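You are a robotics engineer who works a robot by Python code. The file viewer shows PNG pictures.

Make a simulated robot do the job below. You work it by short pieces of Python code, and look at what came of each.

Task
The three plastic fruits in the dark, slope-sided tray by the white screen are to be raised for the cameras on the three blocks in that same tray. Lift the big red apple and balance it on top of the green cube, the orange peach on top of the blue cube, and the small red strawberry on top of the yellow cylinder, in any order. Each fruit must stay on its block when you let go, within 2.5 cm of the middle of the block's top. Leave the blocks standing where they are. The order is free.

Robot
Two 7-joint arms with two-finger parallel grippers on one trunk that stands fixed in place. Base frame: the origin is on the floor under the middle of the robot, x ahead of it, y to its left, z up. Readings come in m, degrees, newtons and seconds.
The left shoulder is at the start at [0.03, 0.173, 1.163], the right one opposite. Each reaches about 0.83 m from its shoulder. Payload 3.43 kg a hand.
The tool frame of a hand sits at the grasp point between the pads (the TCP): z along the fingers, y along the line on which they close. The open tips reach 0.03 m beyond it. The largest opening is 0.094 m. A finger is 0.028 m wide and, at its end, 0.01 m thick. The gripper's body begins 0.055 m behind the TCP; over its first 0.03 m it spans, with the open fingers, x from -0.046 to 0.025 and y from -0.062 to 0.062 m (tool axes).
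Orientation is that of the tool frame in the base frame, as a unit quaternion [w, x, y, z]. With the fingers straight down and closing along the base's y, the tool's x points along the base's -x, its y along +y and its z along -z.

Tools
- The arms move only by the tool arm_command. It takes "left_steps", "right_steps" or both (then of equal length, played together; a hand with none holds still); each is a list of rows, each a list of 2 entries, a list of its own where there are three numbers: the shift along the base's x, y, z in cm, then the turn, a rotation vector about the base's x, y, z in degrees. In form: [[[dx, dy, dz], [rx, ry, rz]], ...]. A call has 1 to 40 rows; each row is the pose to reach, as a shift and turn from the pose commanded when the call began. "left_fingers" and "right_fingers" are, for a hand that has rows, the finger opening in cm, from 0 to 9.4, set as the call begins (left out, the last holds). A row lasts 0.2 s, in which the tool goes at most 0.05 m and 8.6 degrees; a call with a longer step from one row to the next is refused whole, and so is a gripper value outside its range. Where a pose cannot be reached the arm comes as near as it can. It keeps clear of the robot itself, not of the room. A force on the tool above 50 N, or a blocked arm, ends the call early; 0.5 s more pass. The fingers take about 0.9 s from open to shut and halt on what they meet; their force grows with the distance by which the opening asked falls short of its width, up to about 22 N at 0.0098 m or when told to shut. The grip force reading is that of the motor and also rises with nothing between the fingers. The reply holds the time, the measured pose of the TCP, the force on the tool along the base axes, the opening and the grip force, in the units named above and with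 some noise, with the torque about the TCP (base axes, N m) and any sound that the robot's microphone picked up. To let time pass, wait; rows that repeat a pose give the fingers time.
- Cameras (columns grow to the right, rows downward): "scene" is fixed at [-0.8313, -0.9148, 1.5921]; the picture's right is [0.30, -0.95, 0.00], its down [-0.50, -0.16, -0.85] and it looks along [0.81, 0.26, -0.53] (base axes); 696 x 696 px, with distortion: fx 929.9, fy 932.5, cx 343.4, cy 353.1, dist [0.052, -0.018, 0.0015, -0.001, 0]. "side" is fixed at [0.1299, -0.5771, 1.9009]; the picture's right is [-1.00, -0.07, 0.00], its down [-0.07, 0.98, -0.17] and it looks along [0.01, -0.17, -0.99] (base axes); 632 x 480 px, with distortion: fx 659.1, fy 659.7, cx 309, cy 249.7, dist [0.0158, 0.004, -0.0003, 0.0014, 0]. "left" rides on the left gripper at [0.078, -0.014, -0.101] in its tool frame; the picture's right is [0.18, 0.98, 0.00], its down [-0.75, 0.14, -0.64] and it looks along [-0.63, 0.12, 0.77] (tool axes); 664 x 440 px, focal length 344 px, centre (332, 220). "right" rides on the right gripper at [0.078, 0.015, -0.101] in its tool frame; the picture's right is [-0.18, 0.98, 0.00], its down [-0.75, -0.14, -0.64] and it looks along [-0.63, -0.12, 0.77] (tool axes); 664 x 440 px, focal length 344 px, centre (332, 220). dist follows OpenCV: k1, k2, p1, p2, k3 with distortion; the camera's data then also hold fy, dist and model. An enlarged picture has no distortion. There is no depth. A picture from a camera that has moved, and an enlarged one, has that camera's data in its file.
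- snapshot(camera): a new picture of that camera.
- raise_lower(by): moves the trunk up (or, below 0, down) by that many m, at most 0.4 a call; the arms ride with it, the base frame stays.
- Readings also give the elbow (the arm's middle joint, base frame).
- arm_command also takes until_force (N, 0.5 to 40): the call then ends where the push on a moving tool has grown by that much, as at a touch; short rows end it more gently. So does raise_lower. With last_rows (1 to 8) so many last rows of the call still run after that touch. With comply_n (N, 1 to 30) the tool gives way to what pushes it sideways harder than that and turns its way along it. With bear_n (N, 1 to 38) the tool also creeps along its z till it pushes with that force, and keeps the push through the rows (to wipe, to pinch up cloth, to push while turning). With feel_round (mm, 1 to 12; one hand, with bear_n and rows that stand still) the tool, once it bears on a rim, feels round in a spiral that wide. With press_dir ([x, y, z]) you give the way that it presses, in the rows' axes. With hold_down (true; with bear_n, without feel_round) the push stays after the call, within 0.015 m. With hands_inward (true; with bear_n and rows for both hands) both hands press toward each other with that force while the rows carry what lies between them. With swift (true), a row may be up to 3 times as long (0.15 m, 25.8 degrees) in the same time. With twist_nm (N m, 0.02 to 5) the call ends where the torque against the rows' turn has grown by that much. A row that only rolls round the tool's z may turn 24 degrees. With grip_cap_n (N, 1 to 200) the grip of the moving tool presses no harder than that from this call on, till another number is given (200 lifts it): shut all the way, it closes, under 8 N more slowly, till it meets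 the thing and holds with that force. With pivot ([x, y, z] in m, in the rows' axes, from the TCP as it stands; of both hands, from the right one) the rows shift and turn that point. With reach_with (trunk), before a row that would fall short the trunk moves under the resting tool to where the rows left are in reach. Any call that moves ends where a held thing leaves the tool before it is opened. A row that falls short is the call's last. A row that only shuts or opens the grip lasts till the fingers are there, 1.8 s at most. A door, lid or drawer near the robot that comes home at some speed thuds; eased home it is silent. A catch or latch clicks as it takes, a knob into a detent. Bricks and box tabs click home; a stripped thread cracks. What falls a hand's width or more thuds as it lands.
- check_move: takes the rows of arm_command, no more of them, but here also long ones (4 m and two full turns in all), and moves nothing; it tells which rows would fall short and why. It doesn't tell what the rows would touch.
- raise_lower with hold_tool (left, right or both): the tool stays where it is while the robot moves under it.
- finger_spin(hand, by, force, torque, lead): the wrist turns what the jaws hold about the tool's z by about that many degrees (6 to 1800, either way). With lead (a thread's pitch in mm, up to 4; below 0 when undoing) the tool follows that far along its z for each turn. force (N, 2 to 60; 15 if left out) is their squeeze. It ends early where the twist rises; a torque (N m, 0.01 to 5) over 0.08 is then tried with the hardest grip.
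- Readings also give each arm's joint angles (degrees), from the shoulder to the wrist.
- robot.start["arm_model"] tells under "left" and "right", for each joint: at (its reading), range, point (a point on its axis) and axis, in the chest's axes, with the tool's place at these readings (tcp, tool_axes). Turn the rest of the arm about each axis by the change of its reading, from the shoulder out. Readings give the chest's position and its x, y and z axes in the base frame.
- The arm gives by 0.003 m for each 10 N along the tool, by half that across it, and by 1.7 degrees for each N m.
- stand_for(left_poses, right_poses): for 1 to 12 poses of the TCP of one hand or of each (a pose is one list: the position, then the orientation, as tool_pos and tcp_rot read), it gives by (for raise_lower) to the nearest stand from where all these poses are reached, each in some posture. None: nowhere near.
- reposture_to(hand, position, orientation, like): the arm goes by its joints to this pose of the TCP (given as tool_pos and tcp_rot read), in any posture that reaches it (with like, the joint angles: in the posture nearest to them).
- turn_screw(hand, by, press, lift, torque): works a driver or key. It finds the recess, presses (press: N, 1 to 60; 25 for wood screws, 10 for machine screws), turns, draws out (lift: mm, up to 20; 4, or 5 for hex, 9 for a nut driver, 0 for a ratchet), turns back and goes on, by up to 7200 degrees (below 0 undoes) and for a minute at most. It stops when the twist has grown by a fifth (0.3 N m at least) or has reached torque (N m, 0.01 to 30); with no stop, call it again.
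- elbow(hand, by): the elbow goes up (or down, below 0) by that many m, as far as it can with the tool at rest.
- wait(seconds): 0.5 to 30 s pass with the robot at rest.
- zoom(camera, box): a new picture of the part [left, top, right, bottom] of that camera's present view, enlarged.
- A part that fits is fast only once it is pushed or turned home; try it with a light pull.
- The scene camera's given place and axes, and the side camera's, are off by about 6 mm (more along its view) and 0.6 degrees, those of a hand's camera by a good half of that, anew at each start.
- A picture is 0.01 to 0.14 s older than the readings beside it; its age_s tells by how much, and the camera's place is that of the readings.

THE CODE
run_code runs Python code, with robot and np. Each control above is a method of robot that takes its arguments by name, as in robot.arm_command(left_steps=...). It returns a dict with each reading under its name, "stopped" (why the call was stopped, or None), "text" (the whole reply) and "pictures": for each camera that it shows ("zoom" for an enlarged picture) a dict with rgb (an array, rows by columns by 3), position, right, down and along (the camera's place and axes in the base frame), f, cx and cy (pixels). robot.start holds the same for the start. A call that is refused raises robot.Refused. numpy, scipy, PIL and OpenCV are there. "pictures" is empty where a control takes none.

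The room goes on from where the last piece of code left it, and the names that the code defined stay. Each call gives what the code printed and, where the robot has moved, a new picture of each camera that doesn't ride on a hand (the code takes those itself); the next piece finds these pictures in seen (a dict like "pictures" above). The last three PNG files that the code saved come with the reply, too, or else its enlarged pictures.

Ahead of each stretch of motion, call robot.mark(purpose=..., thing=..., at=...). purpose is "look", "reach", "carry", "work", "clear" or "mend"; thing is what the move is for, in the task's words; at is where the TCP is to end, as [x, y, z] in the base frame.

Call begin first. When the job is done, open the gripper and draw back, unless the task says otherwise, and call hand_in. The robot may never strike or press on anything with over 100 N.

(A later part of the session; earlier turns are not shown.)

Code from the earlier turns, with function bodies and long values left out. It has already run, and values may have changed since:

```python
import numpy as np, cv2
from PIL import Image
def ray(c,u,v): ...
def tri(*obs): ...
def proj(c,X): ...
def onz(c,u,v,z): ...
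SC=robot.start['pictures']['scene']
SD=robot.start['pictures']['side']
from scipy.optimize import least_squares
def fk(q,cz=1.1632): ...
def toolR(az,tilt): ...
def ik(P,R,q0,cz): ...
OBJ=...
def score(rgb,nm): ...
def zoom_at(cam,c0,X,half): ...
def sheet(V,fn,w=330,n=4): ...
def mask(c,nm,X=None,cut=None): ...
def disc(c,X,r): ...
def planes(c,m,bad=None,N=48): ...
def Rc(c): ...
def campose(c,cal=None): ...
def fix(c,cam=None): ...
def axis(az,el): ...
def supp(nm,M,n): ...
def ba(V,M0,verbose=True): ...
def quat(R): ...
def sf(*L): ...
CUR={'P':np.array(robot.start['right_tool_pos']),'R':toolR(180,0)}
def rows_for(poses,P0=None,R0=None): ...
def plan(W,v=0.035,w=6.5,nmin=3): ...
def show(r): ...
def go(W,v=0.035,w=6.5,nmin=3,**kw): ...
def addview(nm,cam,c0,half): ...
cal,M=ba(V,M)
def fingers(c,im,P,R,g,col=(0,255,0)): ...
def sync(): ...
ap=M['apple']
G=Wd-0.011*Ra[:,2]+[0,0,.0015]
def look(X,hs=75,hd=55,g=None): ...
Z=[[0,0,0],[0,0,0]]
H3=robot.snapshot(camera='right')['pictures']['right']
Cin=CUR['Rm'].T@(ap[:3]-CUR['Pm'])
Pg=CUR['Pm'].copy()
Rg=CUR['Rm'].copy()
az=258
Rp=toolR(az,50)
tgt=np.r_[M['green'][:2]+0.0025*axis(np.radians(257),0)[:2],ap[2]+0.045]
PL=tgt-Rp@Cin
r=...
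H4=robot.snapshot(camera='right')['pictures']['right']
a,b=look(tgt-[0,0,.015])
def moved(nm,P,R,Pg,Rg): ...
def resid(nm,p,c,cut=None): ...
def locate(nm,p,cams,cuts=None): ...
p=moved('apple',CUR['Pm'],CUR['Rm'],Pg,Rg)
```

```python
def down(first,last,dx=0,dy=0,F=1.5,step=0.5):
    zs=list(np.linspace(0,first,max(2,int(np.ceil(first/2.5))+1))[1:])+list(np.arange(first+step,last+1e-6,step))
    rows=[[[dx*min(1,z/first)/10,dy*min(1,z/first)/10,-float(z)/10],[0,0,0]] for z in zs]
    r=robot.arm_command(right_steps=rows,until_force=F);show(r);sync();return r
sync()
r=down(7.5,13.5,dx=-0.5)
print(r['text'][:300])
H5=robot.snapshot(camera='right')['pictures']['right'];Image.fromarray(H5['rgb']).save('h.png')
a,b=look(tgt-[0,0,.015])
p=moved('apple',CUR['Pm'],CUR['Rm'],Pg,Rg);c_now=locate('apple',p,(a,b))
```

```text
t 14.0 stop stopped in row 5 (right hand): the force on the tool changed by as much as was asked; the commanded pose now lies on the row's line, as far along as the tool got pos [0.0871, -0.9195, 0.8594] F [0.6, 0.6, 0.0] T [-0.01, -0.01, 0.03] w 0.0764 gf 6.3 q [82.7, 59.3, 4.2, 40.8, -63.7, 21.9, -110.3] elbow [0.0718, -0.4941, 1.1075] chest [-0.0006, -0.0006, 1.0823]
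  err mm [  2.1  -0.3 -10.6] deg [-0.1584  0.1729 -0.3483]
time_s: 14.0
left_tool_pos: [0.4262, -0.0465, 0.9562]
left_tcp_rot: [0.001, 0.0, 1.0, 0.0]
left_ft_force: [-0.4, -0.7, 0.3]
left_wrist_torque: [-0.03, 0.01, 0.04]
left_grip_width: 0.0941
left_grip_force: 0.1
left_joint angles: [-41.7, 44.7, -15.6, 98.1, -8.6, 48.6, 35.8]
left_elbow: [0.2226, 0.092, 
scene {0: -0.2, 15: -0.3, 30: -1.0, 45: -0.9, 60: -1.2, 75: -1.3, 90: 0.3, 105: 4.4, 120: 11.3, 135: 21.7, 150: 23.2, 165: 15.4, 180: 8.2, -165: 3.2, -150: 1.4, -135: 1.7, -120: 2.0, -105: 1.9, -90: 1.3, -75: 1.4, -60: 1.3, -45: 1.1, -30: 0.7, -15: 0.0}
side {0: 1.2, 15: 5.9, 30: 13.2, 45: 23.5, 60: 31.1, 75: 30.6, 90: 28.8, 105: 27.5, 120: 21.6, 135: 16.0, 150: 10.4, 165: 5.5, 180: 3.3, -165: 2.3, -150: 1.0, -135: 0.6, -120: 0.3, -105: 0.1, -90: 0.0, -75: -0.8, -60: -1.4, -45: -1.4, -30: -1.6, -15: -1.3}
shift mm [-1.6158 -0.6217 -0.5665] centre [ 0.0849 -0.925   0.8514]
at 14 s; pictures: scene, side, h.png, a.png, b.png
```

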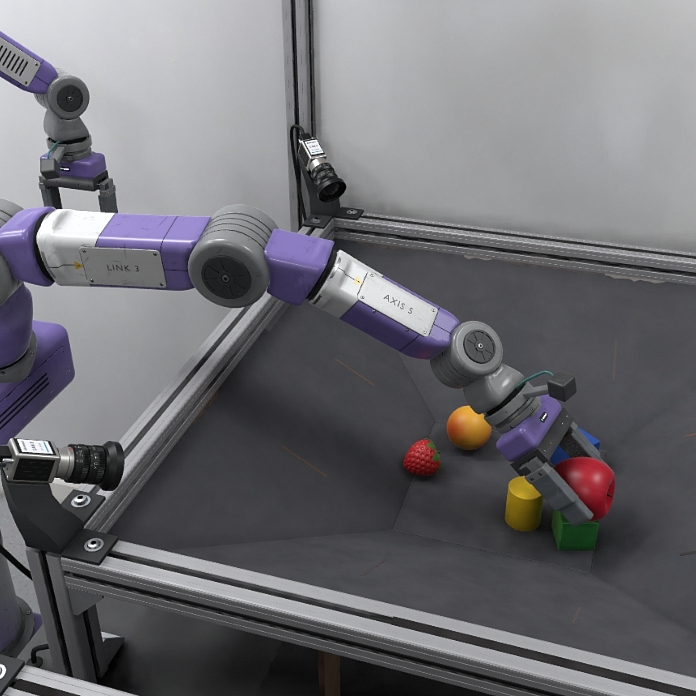

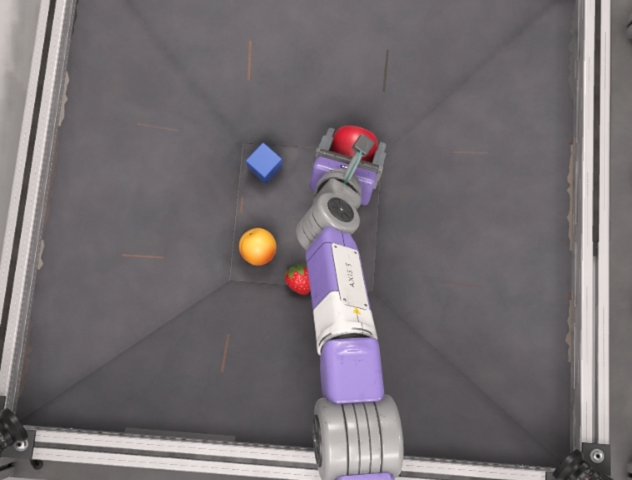

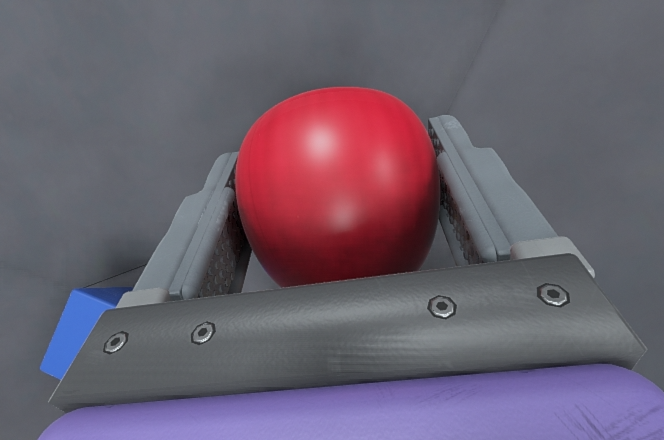

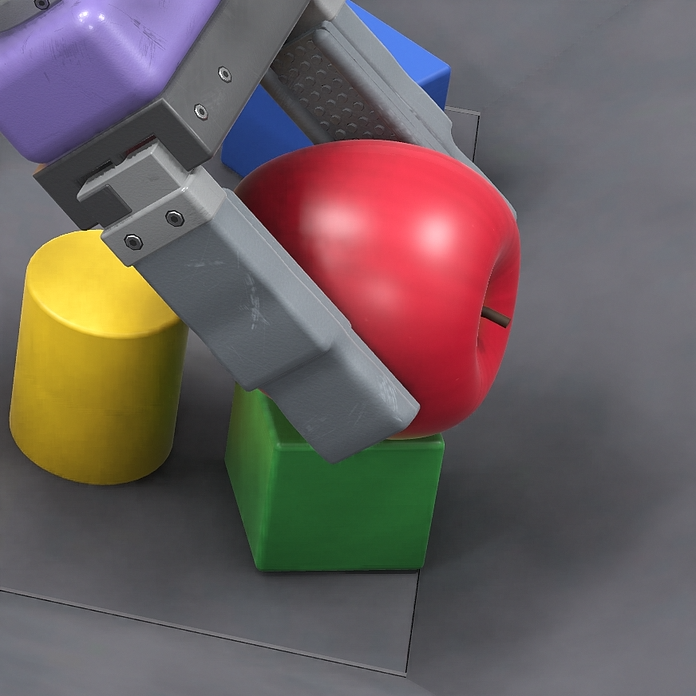

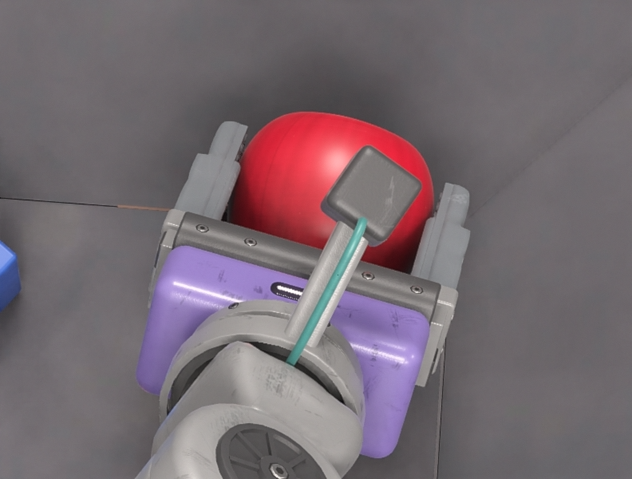

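```python
back=CUR['P']-0.075*CUR['R'][:,2]+[0,0,.01]
robot.mark(purpose='clear',thing='big red apple',at=[float(a) for a in back])
r=robot.arm_command(right_steps=[Z]*4,right_fingers=8.6);show(r)
H6=robot.snapshot(camera='right')['pictures']['right'];Image.fromarray(H6['rgb']).save('h.png')
a,b=look(tgt-[0,0,.015])
p[:3]=c_now;c_now=locate('apple',p,(a,b))
```

```text
t 15.3 stop None pos [0.0853, -0.9196, 0.8588] F [-0.1, 0.2, 1.3] T [0.01, -0.03, 0.03] w 0.0861 gf 0.0 q [82.8, 59.4, 4.3, 40.7, -63.6, 21.9, -110.5] elbow [0.0693, -0.4942, 1.1067] chest [-0.0006, -0.0006, 1.0823]
  err mm [-1.8 -0.1 -0.6] deg [-0.1584  0.1729 -0.3483]
scene {0: 0.2, 15: 0.2, 30: -0.3, 45: -0.1, 60: -0.2, 75: -0.4, 90: 1.1, 105: 4.9, 120: 11.6, 135: 21.6, 150: 20.3, 165: 12.7, 180: 5.8, -165: 1.3, -150: 0.0, -135: 0.8, -120: 1.2, -105: 1.2, -90: 0.6, -75: 0.4, -60: 0.5, -45: 0.7, -30: 0.7, -15: 0.2}
side {0: 2.4, 15: 7.1, 30: 14.5, 45: 24.7, 60: 31.1, 75: 30.4, 90: 28.5, 105: 27.3, 120: 20.9, 135: 15.2, 150: 9.4, 165: 4.3, 180: 2.0, -165: 1.4, -150: 0.6, -135: 0.2, -120: 0.2, -105: 0.2, -90: 0.3, -75: -0.3, -60: -0.9, -45: -0.9, -30: -0.9, -15: -0.4}
shift mm [-1.0276 -0.0617  0.1292] centre [ 0.0838 -0.9251  0.8515]
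at 15 s; pictures: scene, side, h.png, a.png, b.png
```

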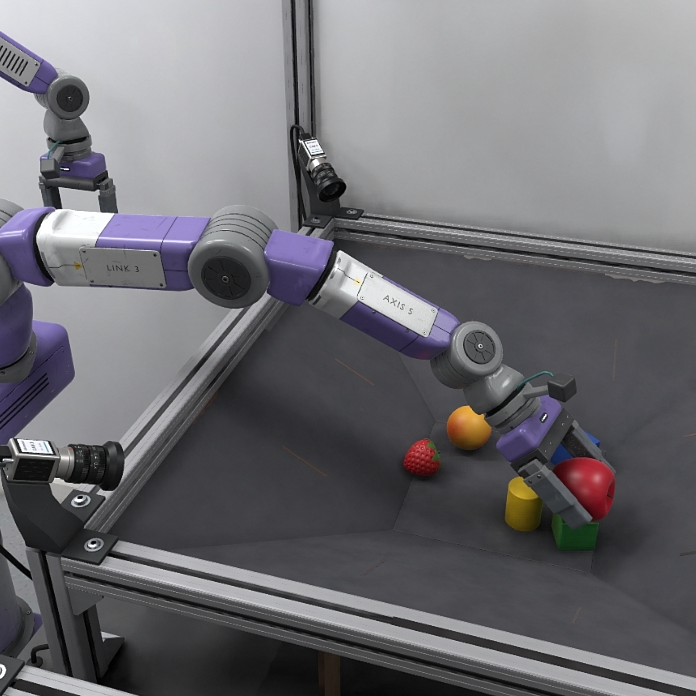

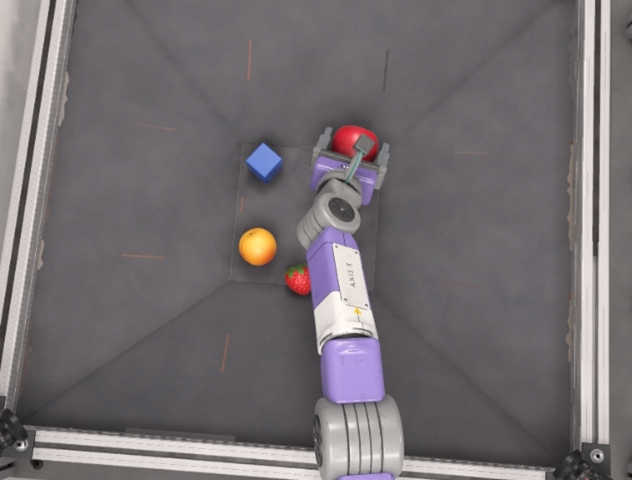

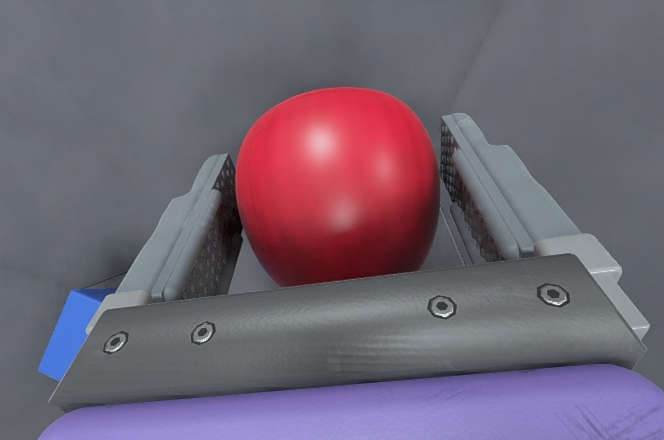

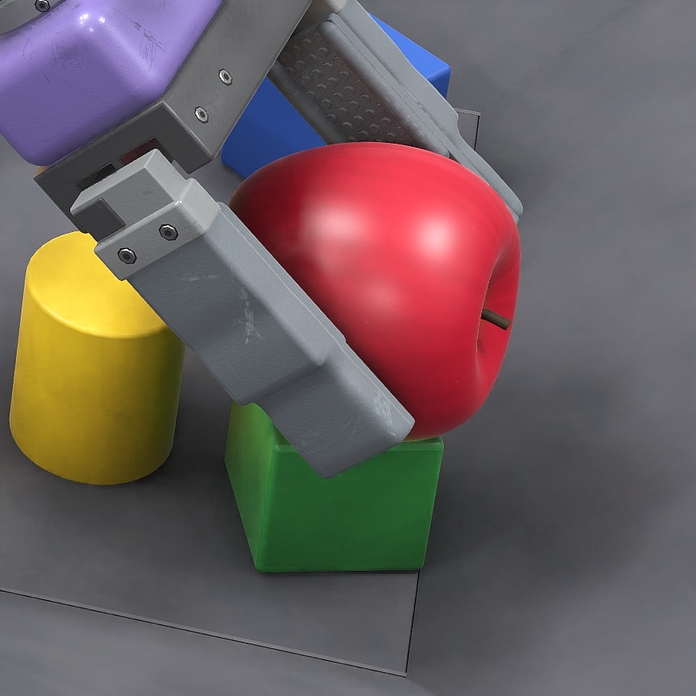

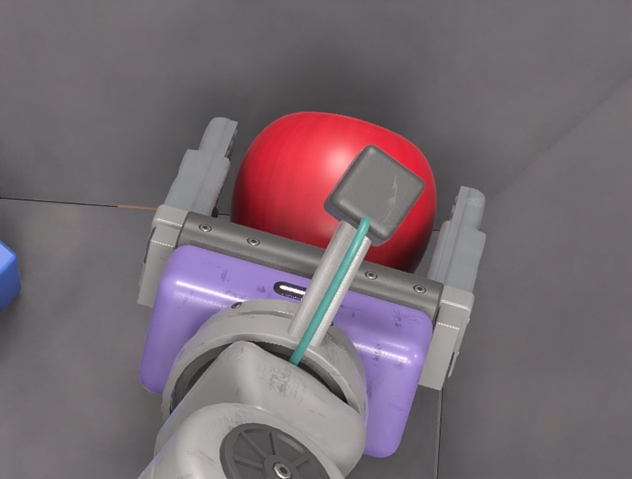

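```python
APPLE=p.copy();APPLE[:3]=c_now
def contact(nm,n,MM=None):
    MM=MM or M;n=np.array(n,float);f=lambda v:supp(nm,MM,(v/np.linalg.norm(v))[None])[0]*np.linalg.norm(v)
    return np.array([(f(n+e*1e-4)-f(n-e*1e-4))/2e-4 for e in np.eye(3)])
pe=M['peach'];qn=np.array(CUR['last']['right_joint angles'])
for az in (255,262,270,280):
    R=toolR(az,51);print(az,R.T@(contact('peach',R[:,1])-pe[:3]),R.T@(contact('peach',-R[:,1])-pe[:3]))
    q=qn.copy();sync()
    for bb in plan([(back,258,50),(pe[:3]-0.08*R[:,2]+[0,0,.015],az,51),(pe[:3]-0.012*R[:,2],az,51)]): q,e=ik(bb[:3],toolR(*bb[3:]),q,1.0823)
    print(q.round(0),e)
print('floor contact',contact('peach',[0,0,-1])-pe[:3])
for az in (265,270,275):
  for tl in (50,52):
    R=toolR(az,tl);q,e=ik(np.r_[M['blue'][:2],pe[2]+.045]-0.012*R[:,2],R,qn,1.0823);print(az,tl,q.round(0),round(e,2))
```

```text
255 [-0.0006  0.0313 -0.    ] [ 0.0012 -0.0316  0.0001]
[  54.   50.  -11.   83. -107.   36.  -39.] 0.00010754726594645314
262 [-0.0008  0.0313 -0.0001] [ 0.0007 -0.0315  0.0001]
[  58.   48.   -7.   87. -121.   35.  -34.] 0.00010009471130294852
270 [-0.0007  0.0312 -0.0001] [ 0.0001 -0.0315  0.    ]
[  65.   46.   -1.   91. -136.   34.  -30.] 0.00010659713536697731
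280 [-0.      0.0311 -0.    ] [ 0.     -0.0315  0.    ]
[  75.   45.    9.   94. -153.   33.  -29.] 9.561661035163893e-05
floor contact [-0.0002  0.0004 -0.0314]
265 50 [  70.   66.    6.   30.  -64.   29. -113.] 0.0
265 52 [  69.   65.    1.   34.  -68.   27. -106.] 0.0
270 50 [  72.   63.    6.   36.  -65.   24. -115.] 0.0
270 52 [  70.   62.    1.   39.  -69.   21. -106.] 0.0
275 50 [  74.   61.    9.   40.  -66.   19. -119.] 0.0
275 52 [  72.   60.    2.   42.  -70.   15. -110.] 0.0
at 15 s; pictures: none, as the robot has not moved
```

```python
sync()
r=go([(back,258,50)],v=0.02,right_fingers=9.4)
Rq=toolR(262,52);G=pe[:3]-0.012*Rq[:,2]+[0,0,.001];pre=pe[:3]-0.08*Rq[:,2]+[0,0,.015]
robot.mark(purpose='reach',thing='orange peach',at=[float(a) for a in G])
r=go([(np.array([.185,-.765,.903]),260,51),(pre,262,52)],right_fingers=8.2)
H7=robot.snapshot(camera='right')['pictures']['right'];Image.fromarray(H7['rgb']).save('h.png')
a,b=look(tgt-[0,0,.015])
c_now=locate('apple',APPLE,(a,b))
```

```text
7 rows
t 17.0 stop None pos [0.0987, -0.8631, 0.92] F [-0.5, 0.1, -0.7] T [0.03, 0.0, -0.03] w 0.094 gf 0.0 q [70.4, 40.7, -14.6, 70.5, -76.7, 14.1, -83.8] elbow [0.1034, -0.4609, 1.2133] chest [-0.0006, -0.0005, 1.0823]
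  err mm [-0.3452  0.2022  2.3909] deg [-0.2013  0.1379 -0.2298]
10 rows
t 19.4 stop None pos [0.2422, -0.6951, 0.8668] F [-0.1, 0.1, -0.1] T [0.03, -0.01, -0.01] w 0.0818 gf 0.0 q [45.3, 36.7, -16.5, 103.2, -119.6, 36.8, -27.4] elbow [0.1788, -0.4101, 1.2502] chest [-0.0006, -0.0006, 1.0821]
  err mm [1.0436 1.8772 1.4209] deg [ 0.1282 -0.1847  0.0569]
scene {0: 0.2, 15: 0.4, 30: 0.0, 45: 0.3, 60: 0.3, 75: 0.2, 90: 1.1, 105: 1.2, 120: 0.2, 135: -0.4, 150: -0.3, 165: -0.1, 180: 0.2, -165: -0.5, -150: -0.9, -135: -0.3, -120: 0.3, -105: 0.5, -90: 0.6, -75: 0.5, -60: 0.1, -45: 0.1, -30: 0.2, -15: 0.0}
side {0: 0.5, 15: 0.3, 30: -0.1, 45: -0.3, 60: 0.5, 75: 0.2, 90: -0.3, 105: 0.2, 120: -1.0, 135: -0.5, 150: -0.3, 165: -0.3, 180: -0.2, -165: -0.0, -150: -0.3, -135: -0.5, -120: -0.4, -105: -0.1, -90: 0.3, -75: 0.0, -60: -0.4, -45: -0.2, -30: 0.0, -15: 0.1}
shift mm [ 0.1892  0.1267 -0.0876] centre [ 0.084  -0.9249  0.8514]
at 19 s; pictures: scene, side, h.png, a.png, b.png
```

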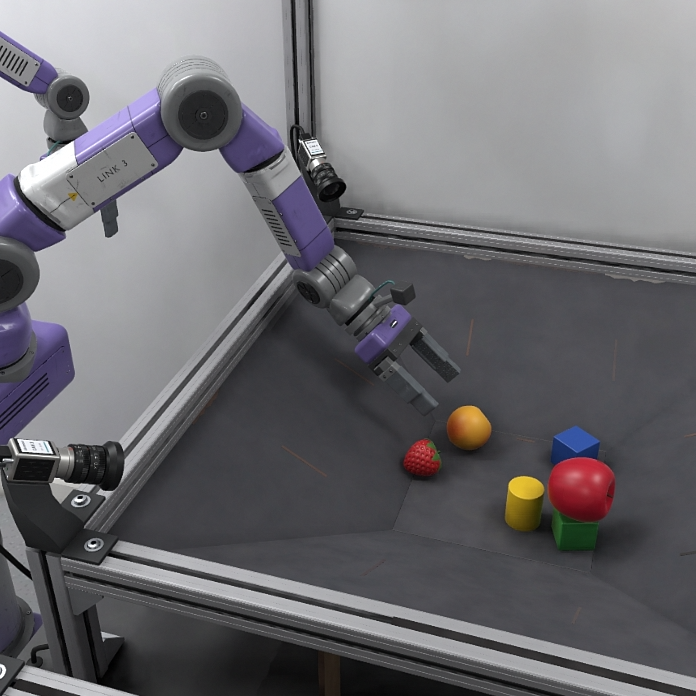

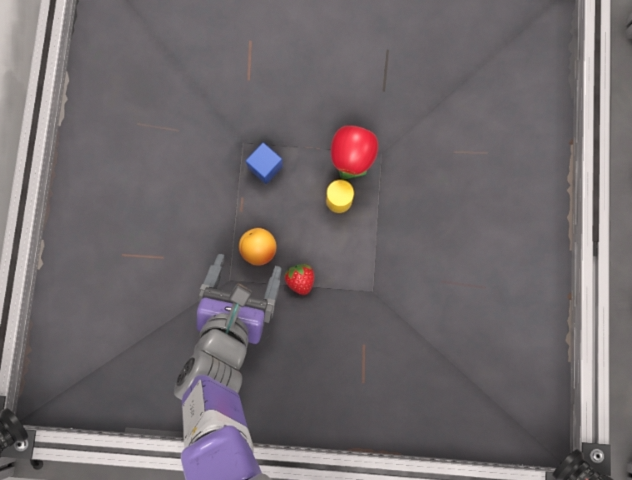

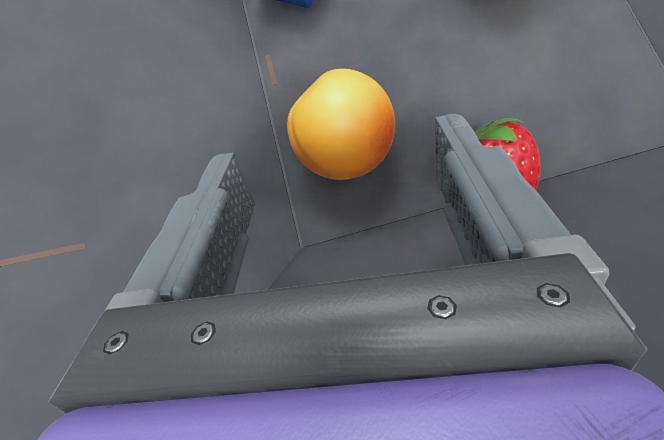

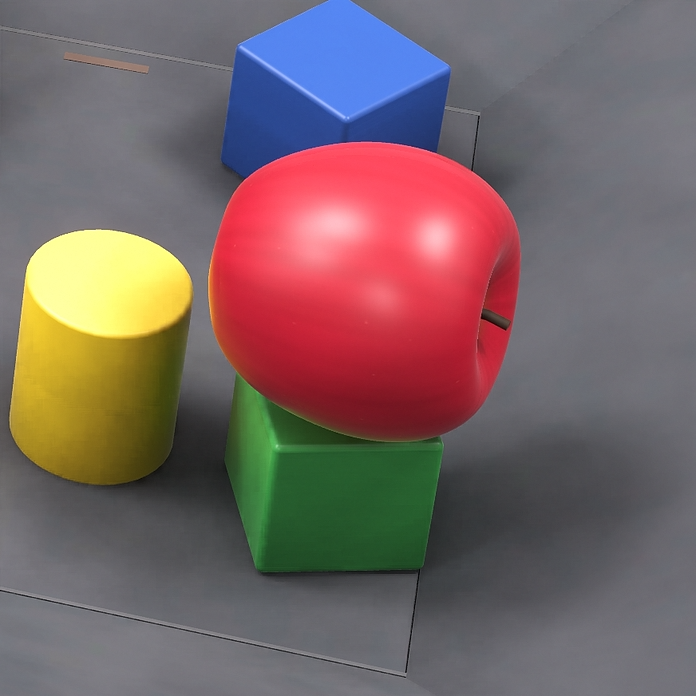

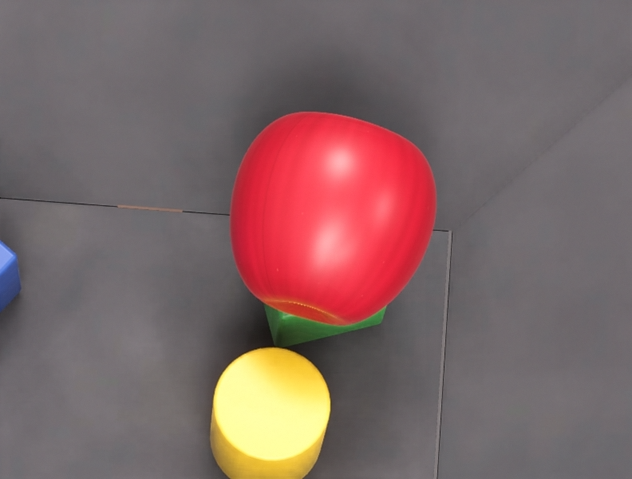

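```python
APPLE[:3]=c_now
zp=zoom_at('right',H7,pe[:3],80)
n,e,an=resid('peach',pe,zp);d=np.linalg.lstsq(np.vstack([n,[[0,0,10]]]),np.r_[-e,0],rcond=None)[0];print('hand-cam shift mm',d*1000,e.mean())
ZS=zoom_at('scene',SC,OBJ['straw'],58);ZS2=zoom_at('side',SD,OBJ['straw'],40)
assert np.linalg.norm(d)<0.004
Cp=pe[:3]+d;G=Cp-0.012*Rq[:,2]+[0,0,.0015]-0.0004*Rq[:,1]
sync();r=go([(G,262,52)],v=0.018)
print('peach in tool',CUR['Rm'].T@(Cp-CUR['Pm']))
H8=robot.snapshot(camera='right')['pictures']['right'];Image.fromarray(H8['rgb']).save('h.png');H8['cam']='right'
n,e,an=resid('peach',pe,H8);d=np.linalg.lstsq(np.vstack([n,[[0,0,10]]]),np.r_[-e,0],rcond=None)[0];print('hand-cam shift mm',d*1000,e.mean(),CUR['Rm'].T@(pe[:3]+d-CUR['Pm']))
a,b=look(G)
```

```text
hand-cam shift mm [-0.0091  0.1243 -0.0032] 7.404079834979228e-05
7 rows
t 21.3 stop None pos [0.2328, -0.7539, 0.8107] F [-0.2, -0.4, -0.2] T [0.04, -0.02, 0.01] w 0.0818 gf 0.1 q [51.8, 48.8, -17.2, 87.5, -121.0, 30.6, -27.2] elbow [0.1849, -0.4373, 1.1858] chest [-0.0006, -0.0006, 1.0821]
  err mm [-1.2859 -3.9282  0.6891] deg [ 0.1282 -0.1847  0.0569]
peach in tool [-0.0042 -0.0003  0.0102]
hand-cam shift mm [ 0.3682 -1.5673 -0.0056] 0.00020511090182916657 [-0.0032 -0.0009  0.0114]
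at 21 s; pictures: scene, side, h.png, a.png, b.png
```

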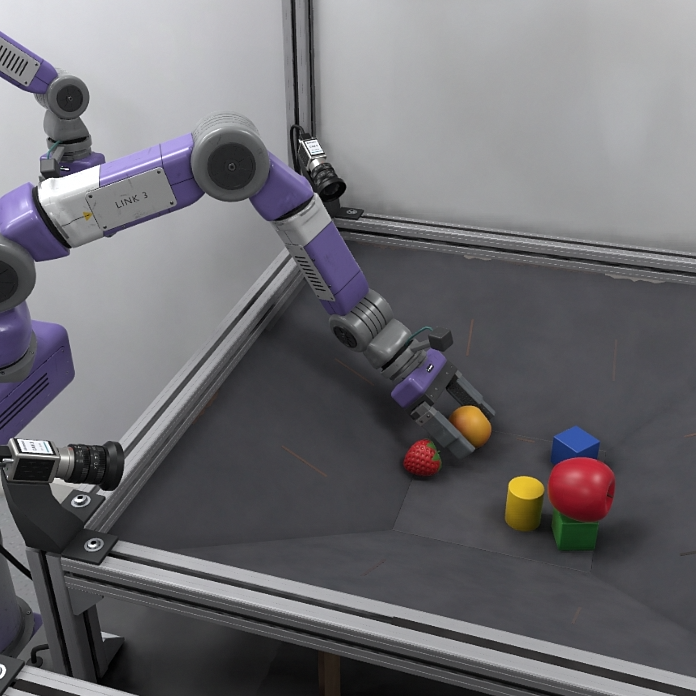

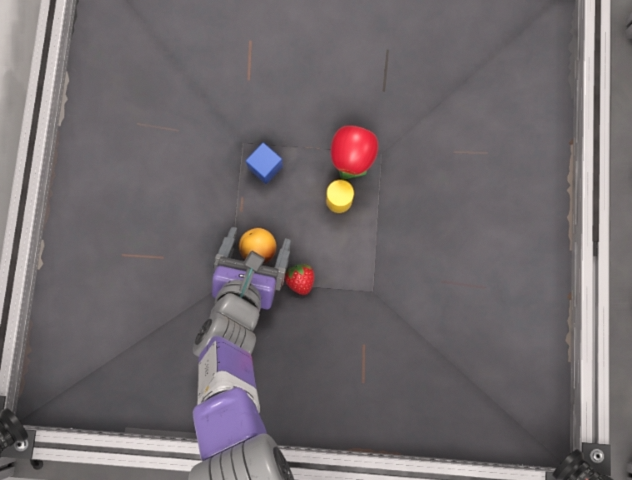

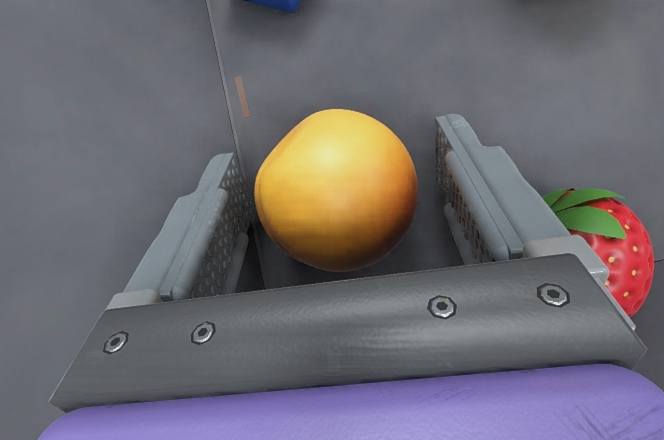

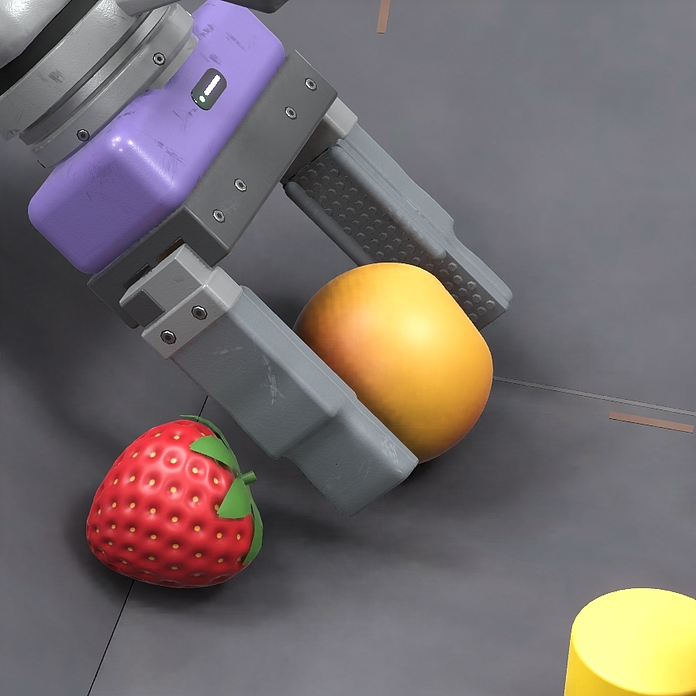

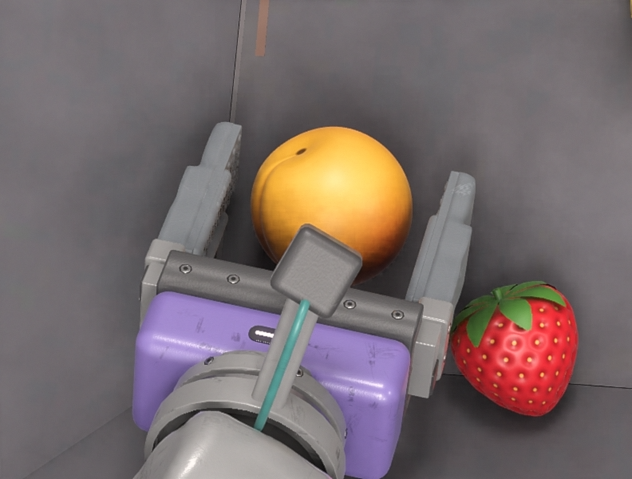

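```python
r=robot.arm_command(right_steps=[[[0.05,0,0],[0,0,0]]],right_fingers=0,grip_cap_n=7.5);show(r)
H9=robot.snapshot(camera='right')['pictures']['right'];Image.fromarray(H9['rgb']).save('h.png');H9['cam']='right'
a,b=look(G)
Cp=locate('peach',pe,(a,b))
```

```text
t 23.6 stop None pos [0.2331, -0.7536, 0.8107] F [-0.1, -0.2, -0.2] T [-0.02, -0.02, -0.01] w 0.062 gf 6.3 q [51.7, 48.8, -17.2, 87.5, -120.9, 30.6, -27.2] elbow [0.1849, -0.4373, 1.1858] chest [-0.0006, -0.0006, 1.0821]
  err mm [-0.9859 -3.6282  0.6891] deg [ 0.1282 -0.1847  0.0569]
scene {0: 0.5, 15: 0.0, 30: -0.1, 45: 0.1, 60: -0.1, 75: 1.4, 90: 4.8, 105: 9.6, 120: 15.8, 135: 23.3, 150: 17.9, 165: 11.3, 180: 6.4, -165: 2.7, -150: 0.7, -135: 0.3, -120: 0.1, -105: -0.0, -90: -0.1, -75: -0.0, -60: 0.4, -45: 0.2, -30: 0.4, -15: 0.4}
side {0: -0.5, 15: 1.3, 30: 2.4, 45: 0.8, 60: 1.0, 75: 2.7, 90: 6.0, 105: 7.7, 120: 3.9, 135: 1.8, 150: 1.1, 165: 0.8, 180: 0.7, -165: 0.3, -150: -0.0, -135: 0.5, -120: 0.1, -105: 0.1, -90: 0.4, -75: -0.1, -60: -0.4, -45: -0.6, -30: -0.8, -15: -0.9}
shift mm [-0.6749 -0.1372  0.3562] centre [ 0.2317 -0.7595  0.8015]
at 24 s; pictures: scene, side, h.png, a.png, b.png
```

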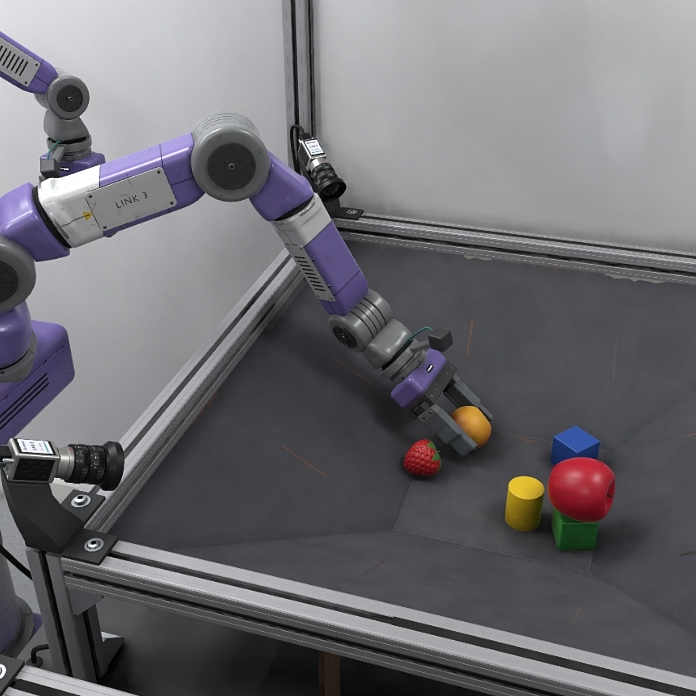

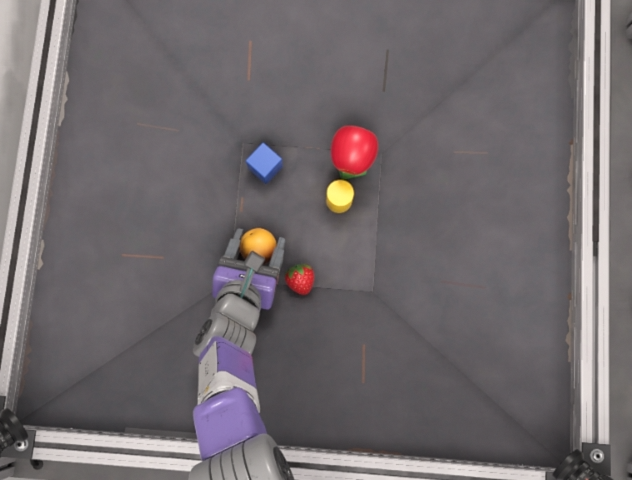

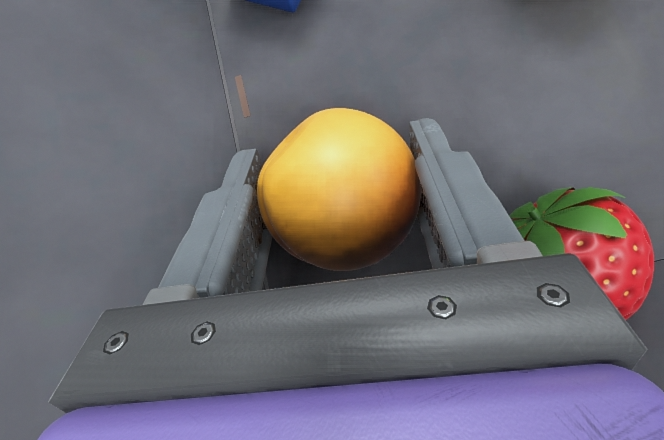

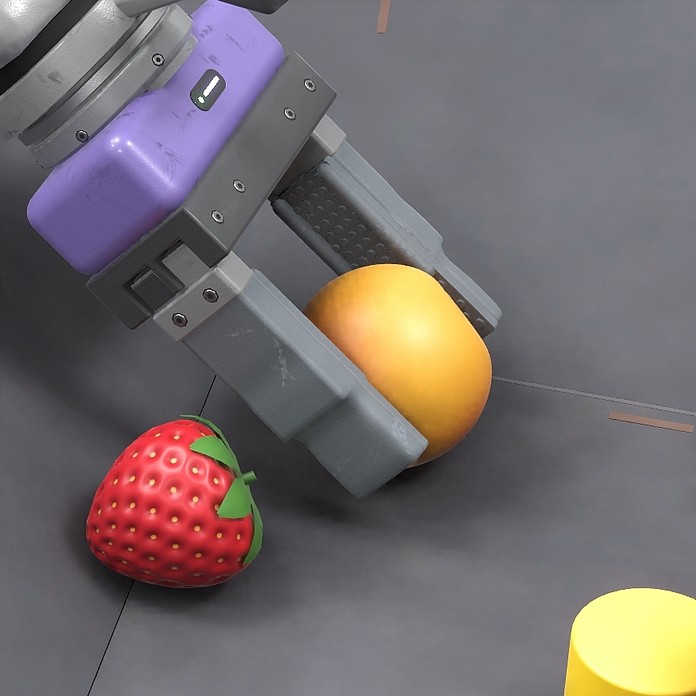

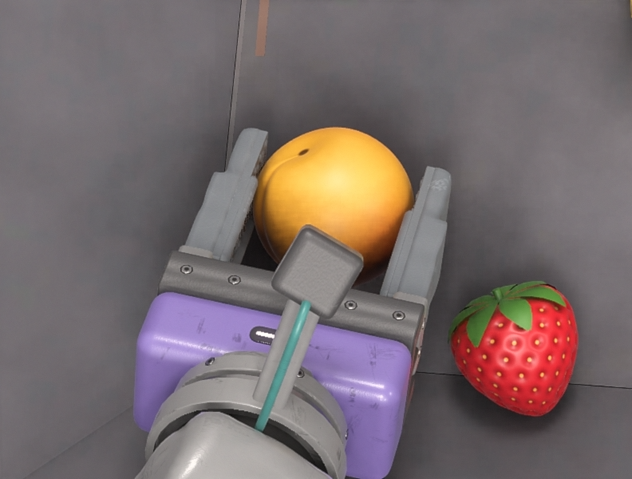

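```python
M['peach'][:2]=Cp[:2];pe=M['peach']
Pg=CUR['Pm']+[0,.001,0];Rg=CUR['Rm'].copy();CUR['P']=Pg.copy()
Cin=Rg.T@(pe[:3]-Pg);az=273;Rp=toolR(az,52)
tgt=np.r_[M['blue'][:2],pe[2]+0.045];PL=tgt-Rp@Cin;print(Cin,PL)
robot.mark(purpose='carry',thing='orange peach',at=[float(a) for a in PL])
r=go([(Pg+[0,-.015,.042],263,52),(PL+[0,.06,.026],269,52),(PL+[0,0,.008],az,52)],v=0.025,w=5)
H=robot.snapshot(camera='right')['pictures']['right'];Image.fromarray(H['rgb']).save('h.png')
a,b=look(tgt-[0,0,.015])
p=moved('peach',CUR['Pm'],CUR['Rm'],Pg,Rg);print(p[:3],tgt)
c_now=locate('peach',p,(a,b),cuts=[disc(fix(c),p[:3],.037) for c in (a,b)])
```

```text
[-0.0032  0.0004  0.0115] [ 0.2346 -0.9008  0.8557]
11 rows
t 25.5 stop stopped in row 7 (right hand): the held thing left the tool; the commanded pose is now the measured one pos [0.2349, -0.8338, 0.8802] F [0.0, -0.6, 0.8] T [0.04, -0.01, 0.0] w 0.0528 gf 0.1 q [53.8, 47.8, -24.0, 70.7, -98.2, 13.4, -57.4] elbow [0.172, -0.4447, 1.1876] chest [-0.0006, -0.0004, 1.0821]
  err mm [ 0.3364 66.9505 16.5201] deg [-0.0061 -0.0214 -4.5222]
[ 0.2343 -0.8409  0.8706] [ 0.2345 -0.9079  0.8461]
Traceback (most recent call last):
  File "code22", line 11, in <module>
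    c_now=locate('peach',p,(a,b),cuts=[disc(fix(c),p[:3],.037) for c in (a,b)])
  File "code15", line 11, in locate
    n,e,an=resid(nm,p,c,cuts[i] if cuts else None);N.append(n);E.append(e);print(c['cam'],{int(round(x)):round(1000*float(y),1) for x,y in zip(an,e)})
           ~~~~~^^^^^^^^^^^^^^^^^^^^^^^^^^^^^^^^^^
  File "code15", line 5, in resid
    m=mask(c,nm,p[:3],cut);pl=planes(c,m,N=24);pc,R=campose(c);n=pl@R.T
  File "code6", line 16, in mask
    ys,xs=np.nonzero(m);i=np.argmin((xs-u)**2+(ys-v)**2)
                          ~~~~~~~~~^^^^^^^^^^^^^^^^^^^^^
ValueError: attempt to get argmin of an empty sequence
at 26 s; pictures: scene, side, h.png, a.png, b.png
```

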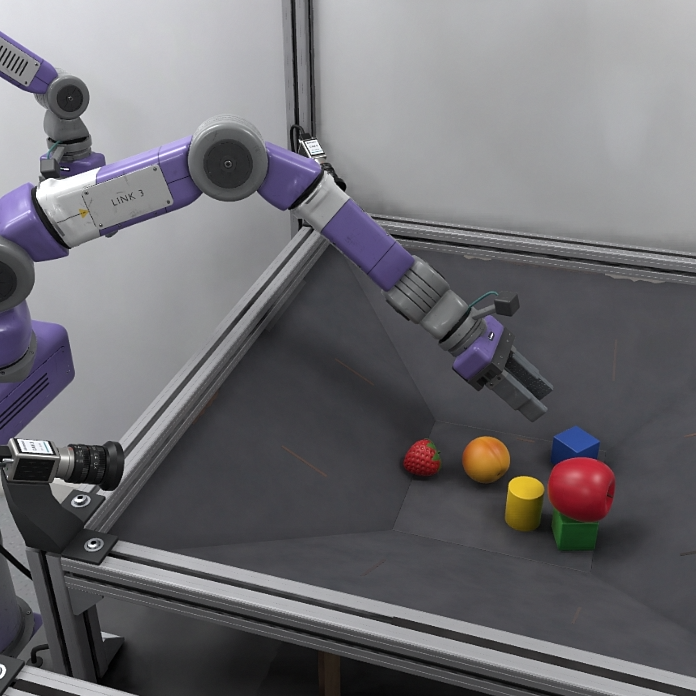

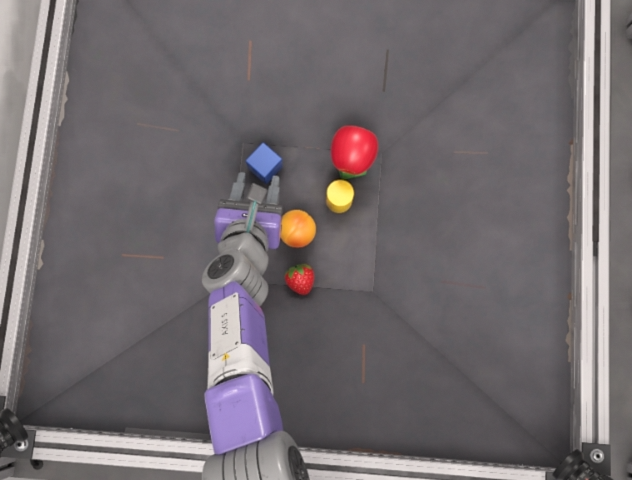

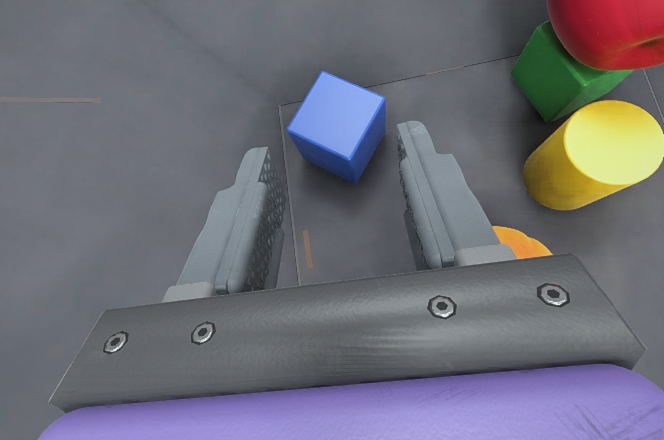

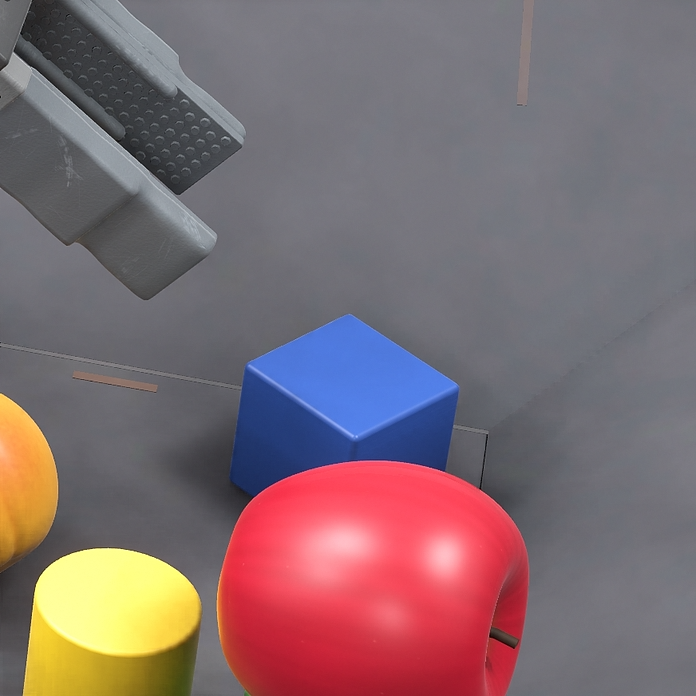

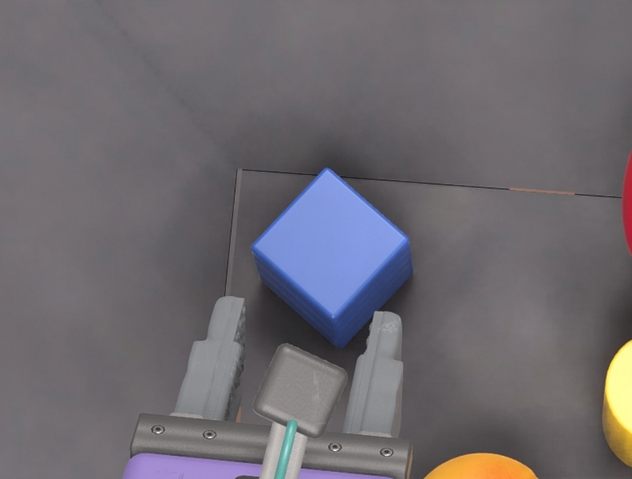

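```python
import time
print(r['text'])
X=tri((fix(SC,'scene'),486,459),(fix(SD,'side'),297,229))[0];print(X)
p=pe.copy();p[:3]=X;p[6:]=0
for i in range(2):
    a,b=look(X,58,40);cn=locate('peach',p,(a,b),cuts=[disc(fix(c),p[:3],.04) for c in (a,b)]);p[:3]=cn;time.sleep(1)
for nm in('blue','cyl'):
    for cam,c0,h in(('side',SD,40),('scene',SC,58)):
        c=zoom_at(cam,c0,OBJ[nm],h);m=mask(c,nm);pl=planes(c,m,N=12);pc,R=campose(c);n=pl@R.T;print(nm,cam,((supp(nm,M,n)-n@pc)*1000).round(1))
```

```text
time_s: 25.5
left_tool_pos: [0.4261, -0.0463, 0.9563]
left_tcp_rot: [0.001, 0.0, 1.0, 0.0]
left_ft_force: [0.3, 1.1, -0.7]
left_wrist_torque: [0.0, 0.0, 0.01]
left_grip_width: 0.0941
left_grip_force: 0.1
left_joint angles: [-41.7, 44.7, -15.6, 98.1, -8.6, 48.7, 35.8]
left_elbow: [0.2239, 0.0941, 1.3293]
right_tool_pos: [0.2349, -0.8338, 0.8802]
right_tcp_rot: [-0.314, -0.627, 0.644, -0.306]
right_ft_force: [0.0, -0.6, 0.8]
right_wrist_torque: [0.04, -0.01, 0.0]
right_grip_width: 0.0528
right_grip_force: 0.1
right_joint angles: [53.8, 47.8, -24.0, 70.7, -98.2, 13.4, -57.4]
right_elbow: [0.172, -0.4447, 1.1876]
right joints allow a turn about the tool's z of: [240.0, -200.0]
trunk travel left (down, up): [-0.2, 0.21]
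chest position: [-0.0006, -0.0004, 1.0821]
chest axes: [[1.0, 0.0, 0.0], [0.0, 1.0, -0.0002], [0.0, 0.0002, 1.0]]
stopped in row 7 (right hand): the held thing left the tool; the commanded pose is now the measured one
[ 0.1688 -0.7952  0.8015]
scene {0: 10.6, 15: 12.6, 30: 13.8, 45: 14.2, 60: 13.6, 75: 11.9, 90: 9.2, 105: 5.8, 120: 2.3, 135: -1.6, 150: -5.4, 165: -8.0, 180: -8.2, -165: -8.2, -150: -8.1, -135: -8.1, -120: -8.2, -105: -8.3, -90: -8.0, -75: -5.6, -60: -2.3, -45: 1.2, -30: 4.6, -15: 7.8}
side {0: 11.6, 15: 7.4, 30: 2.8, 45: -1.8, 60: -6.2, 75: -8.3, 90: -8.6, 105: -8.6, 120: -8.6, 135: -8.4, 150: -7.5, 165: -4.1, 180: 1.4, -165: 1.8, -150: 1.0, -135: 1.9, -120: 4.6, -105: 8.6, -90: 12.5, -75: 15.6, -60: 18.4, -45: 20.4, -30: 18.0, -15: 15.0}
shift mm [10.09   13.0399  0.6005] centre [ 0.1789 -0.7821  0.8021]
scene {0: 0.6, 15: 0.4, 30: 0.4, 45: 0.3, 60: 0.2, 75: -0.2, 90: -0.8, 105: -1.3, 120: -1.5, 135: -1.7, 150: -2.0, 165: -2.0, 180: -1.7, -165: -1.2, -150: -0.8, -135: -0.2, -120: 0.5, -105: 0.6, -90: 0.8, -75: 0.8, -60: 0.7, -45: 0.7, -30: 0.5, -15: 0.4}
side {0: 0.6, 15: -0.2, 30: -0.8, 45: -1.4, 60: -1.8, 75: -2.2, 90: -2.3, 105: -2.3, 120: -2.4, 135: -2.7, 150: -1.0, 165: 2.7, 180: 8.1, -165: 9.5, -150: 4.9, -135: 1.6, -120: 0.1, -105: 0.1, -90: 0.7, -75: 1.4, -60: 2.7, -45: 4.1, -30: 2.6, -15: 1.3}
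shift mm [ 0.3759  1.6146 -1.7975] centre [ 0.1792 -0.7805  0.8003]
blue side [ 0.3  0.1 -0.2 -0.1  0.   0.3  0.   0.  -0.   0.2  0.   0.1]
blue scene [-0.   3.2  7.6 17.3  2.6  0.   0.2  0.2  0.2  0.2  0.   0. ]
cyl side [ 0.1 -0.  -0.2 -0.3 -0.3 -0.2  0.2 -0.1 -0.   0.  -0.   0. ]
cyl scene [ 0.5  0.2 -0.2 -0.1 -0.2 -0.   0.4  0.2 -0.1 -0.2 -0.2  0.1]
at 29 s; pictures: a.png, b.png
```

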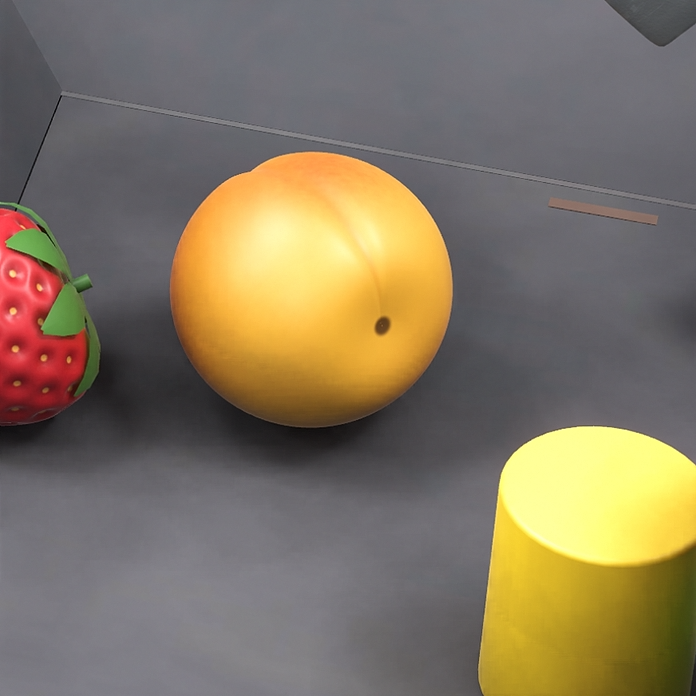

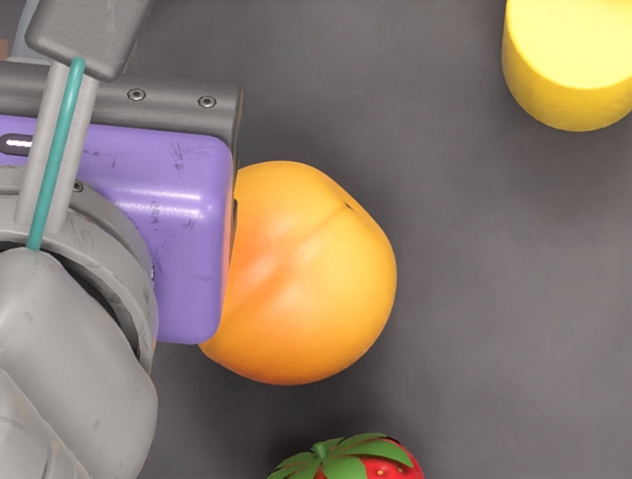

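```python
def track(nm,p,z0,cam='scene'):
    c=zoom_at(cam,SC if cam=='scene' else SD,p[:3],58 if cam=='scene' else 40)
    n,e,an=resid(nm,p,c,disc(fix(c),p[:3],.048));A=np.vstack([n,[[0,0,30]]]);d=np.linalg.lstsq(A,np.r_[-e,30*(z0-p[2])],rcond=None)[0];return p[:3]+d
for i in range(6):
    print(track('peach',p,.8011));time.sleep(0.3)
```

```text
[ 0.1786 -0.7812  0.8011]
[ 0.1786 -0.7812  0.8011]
[ 0.1786 -0.7812  0.8011]
[ 0.1786 -0.7812  0.8011]
[ 0.1786 -0.7812  0.8011]
[ 0.1786 -0.7812  0.8011]
at 29 s; pictures: 147_zoom.png, 148_zoom.png, 149_zoom.png
```

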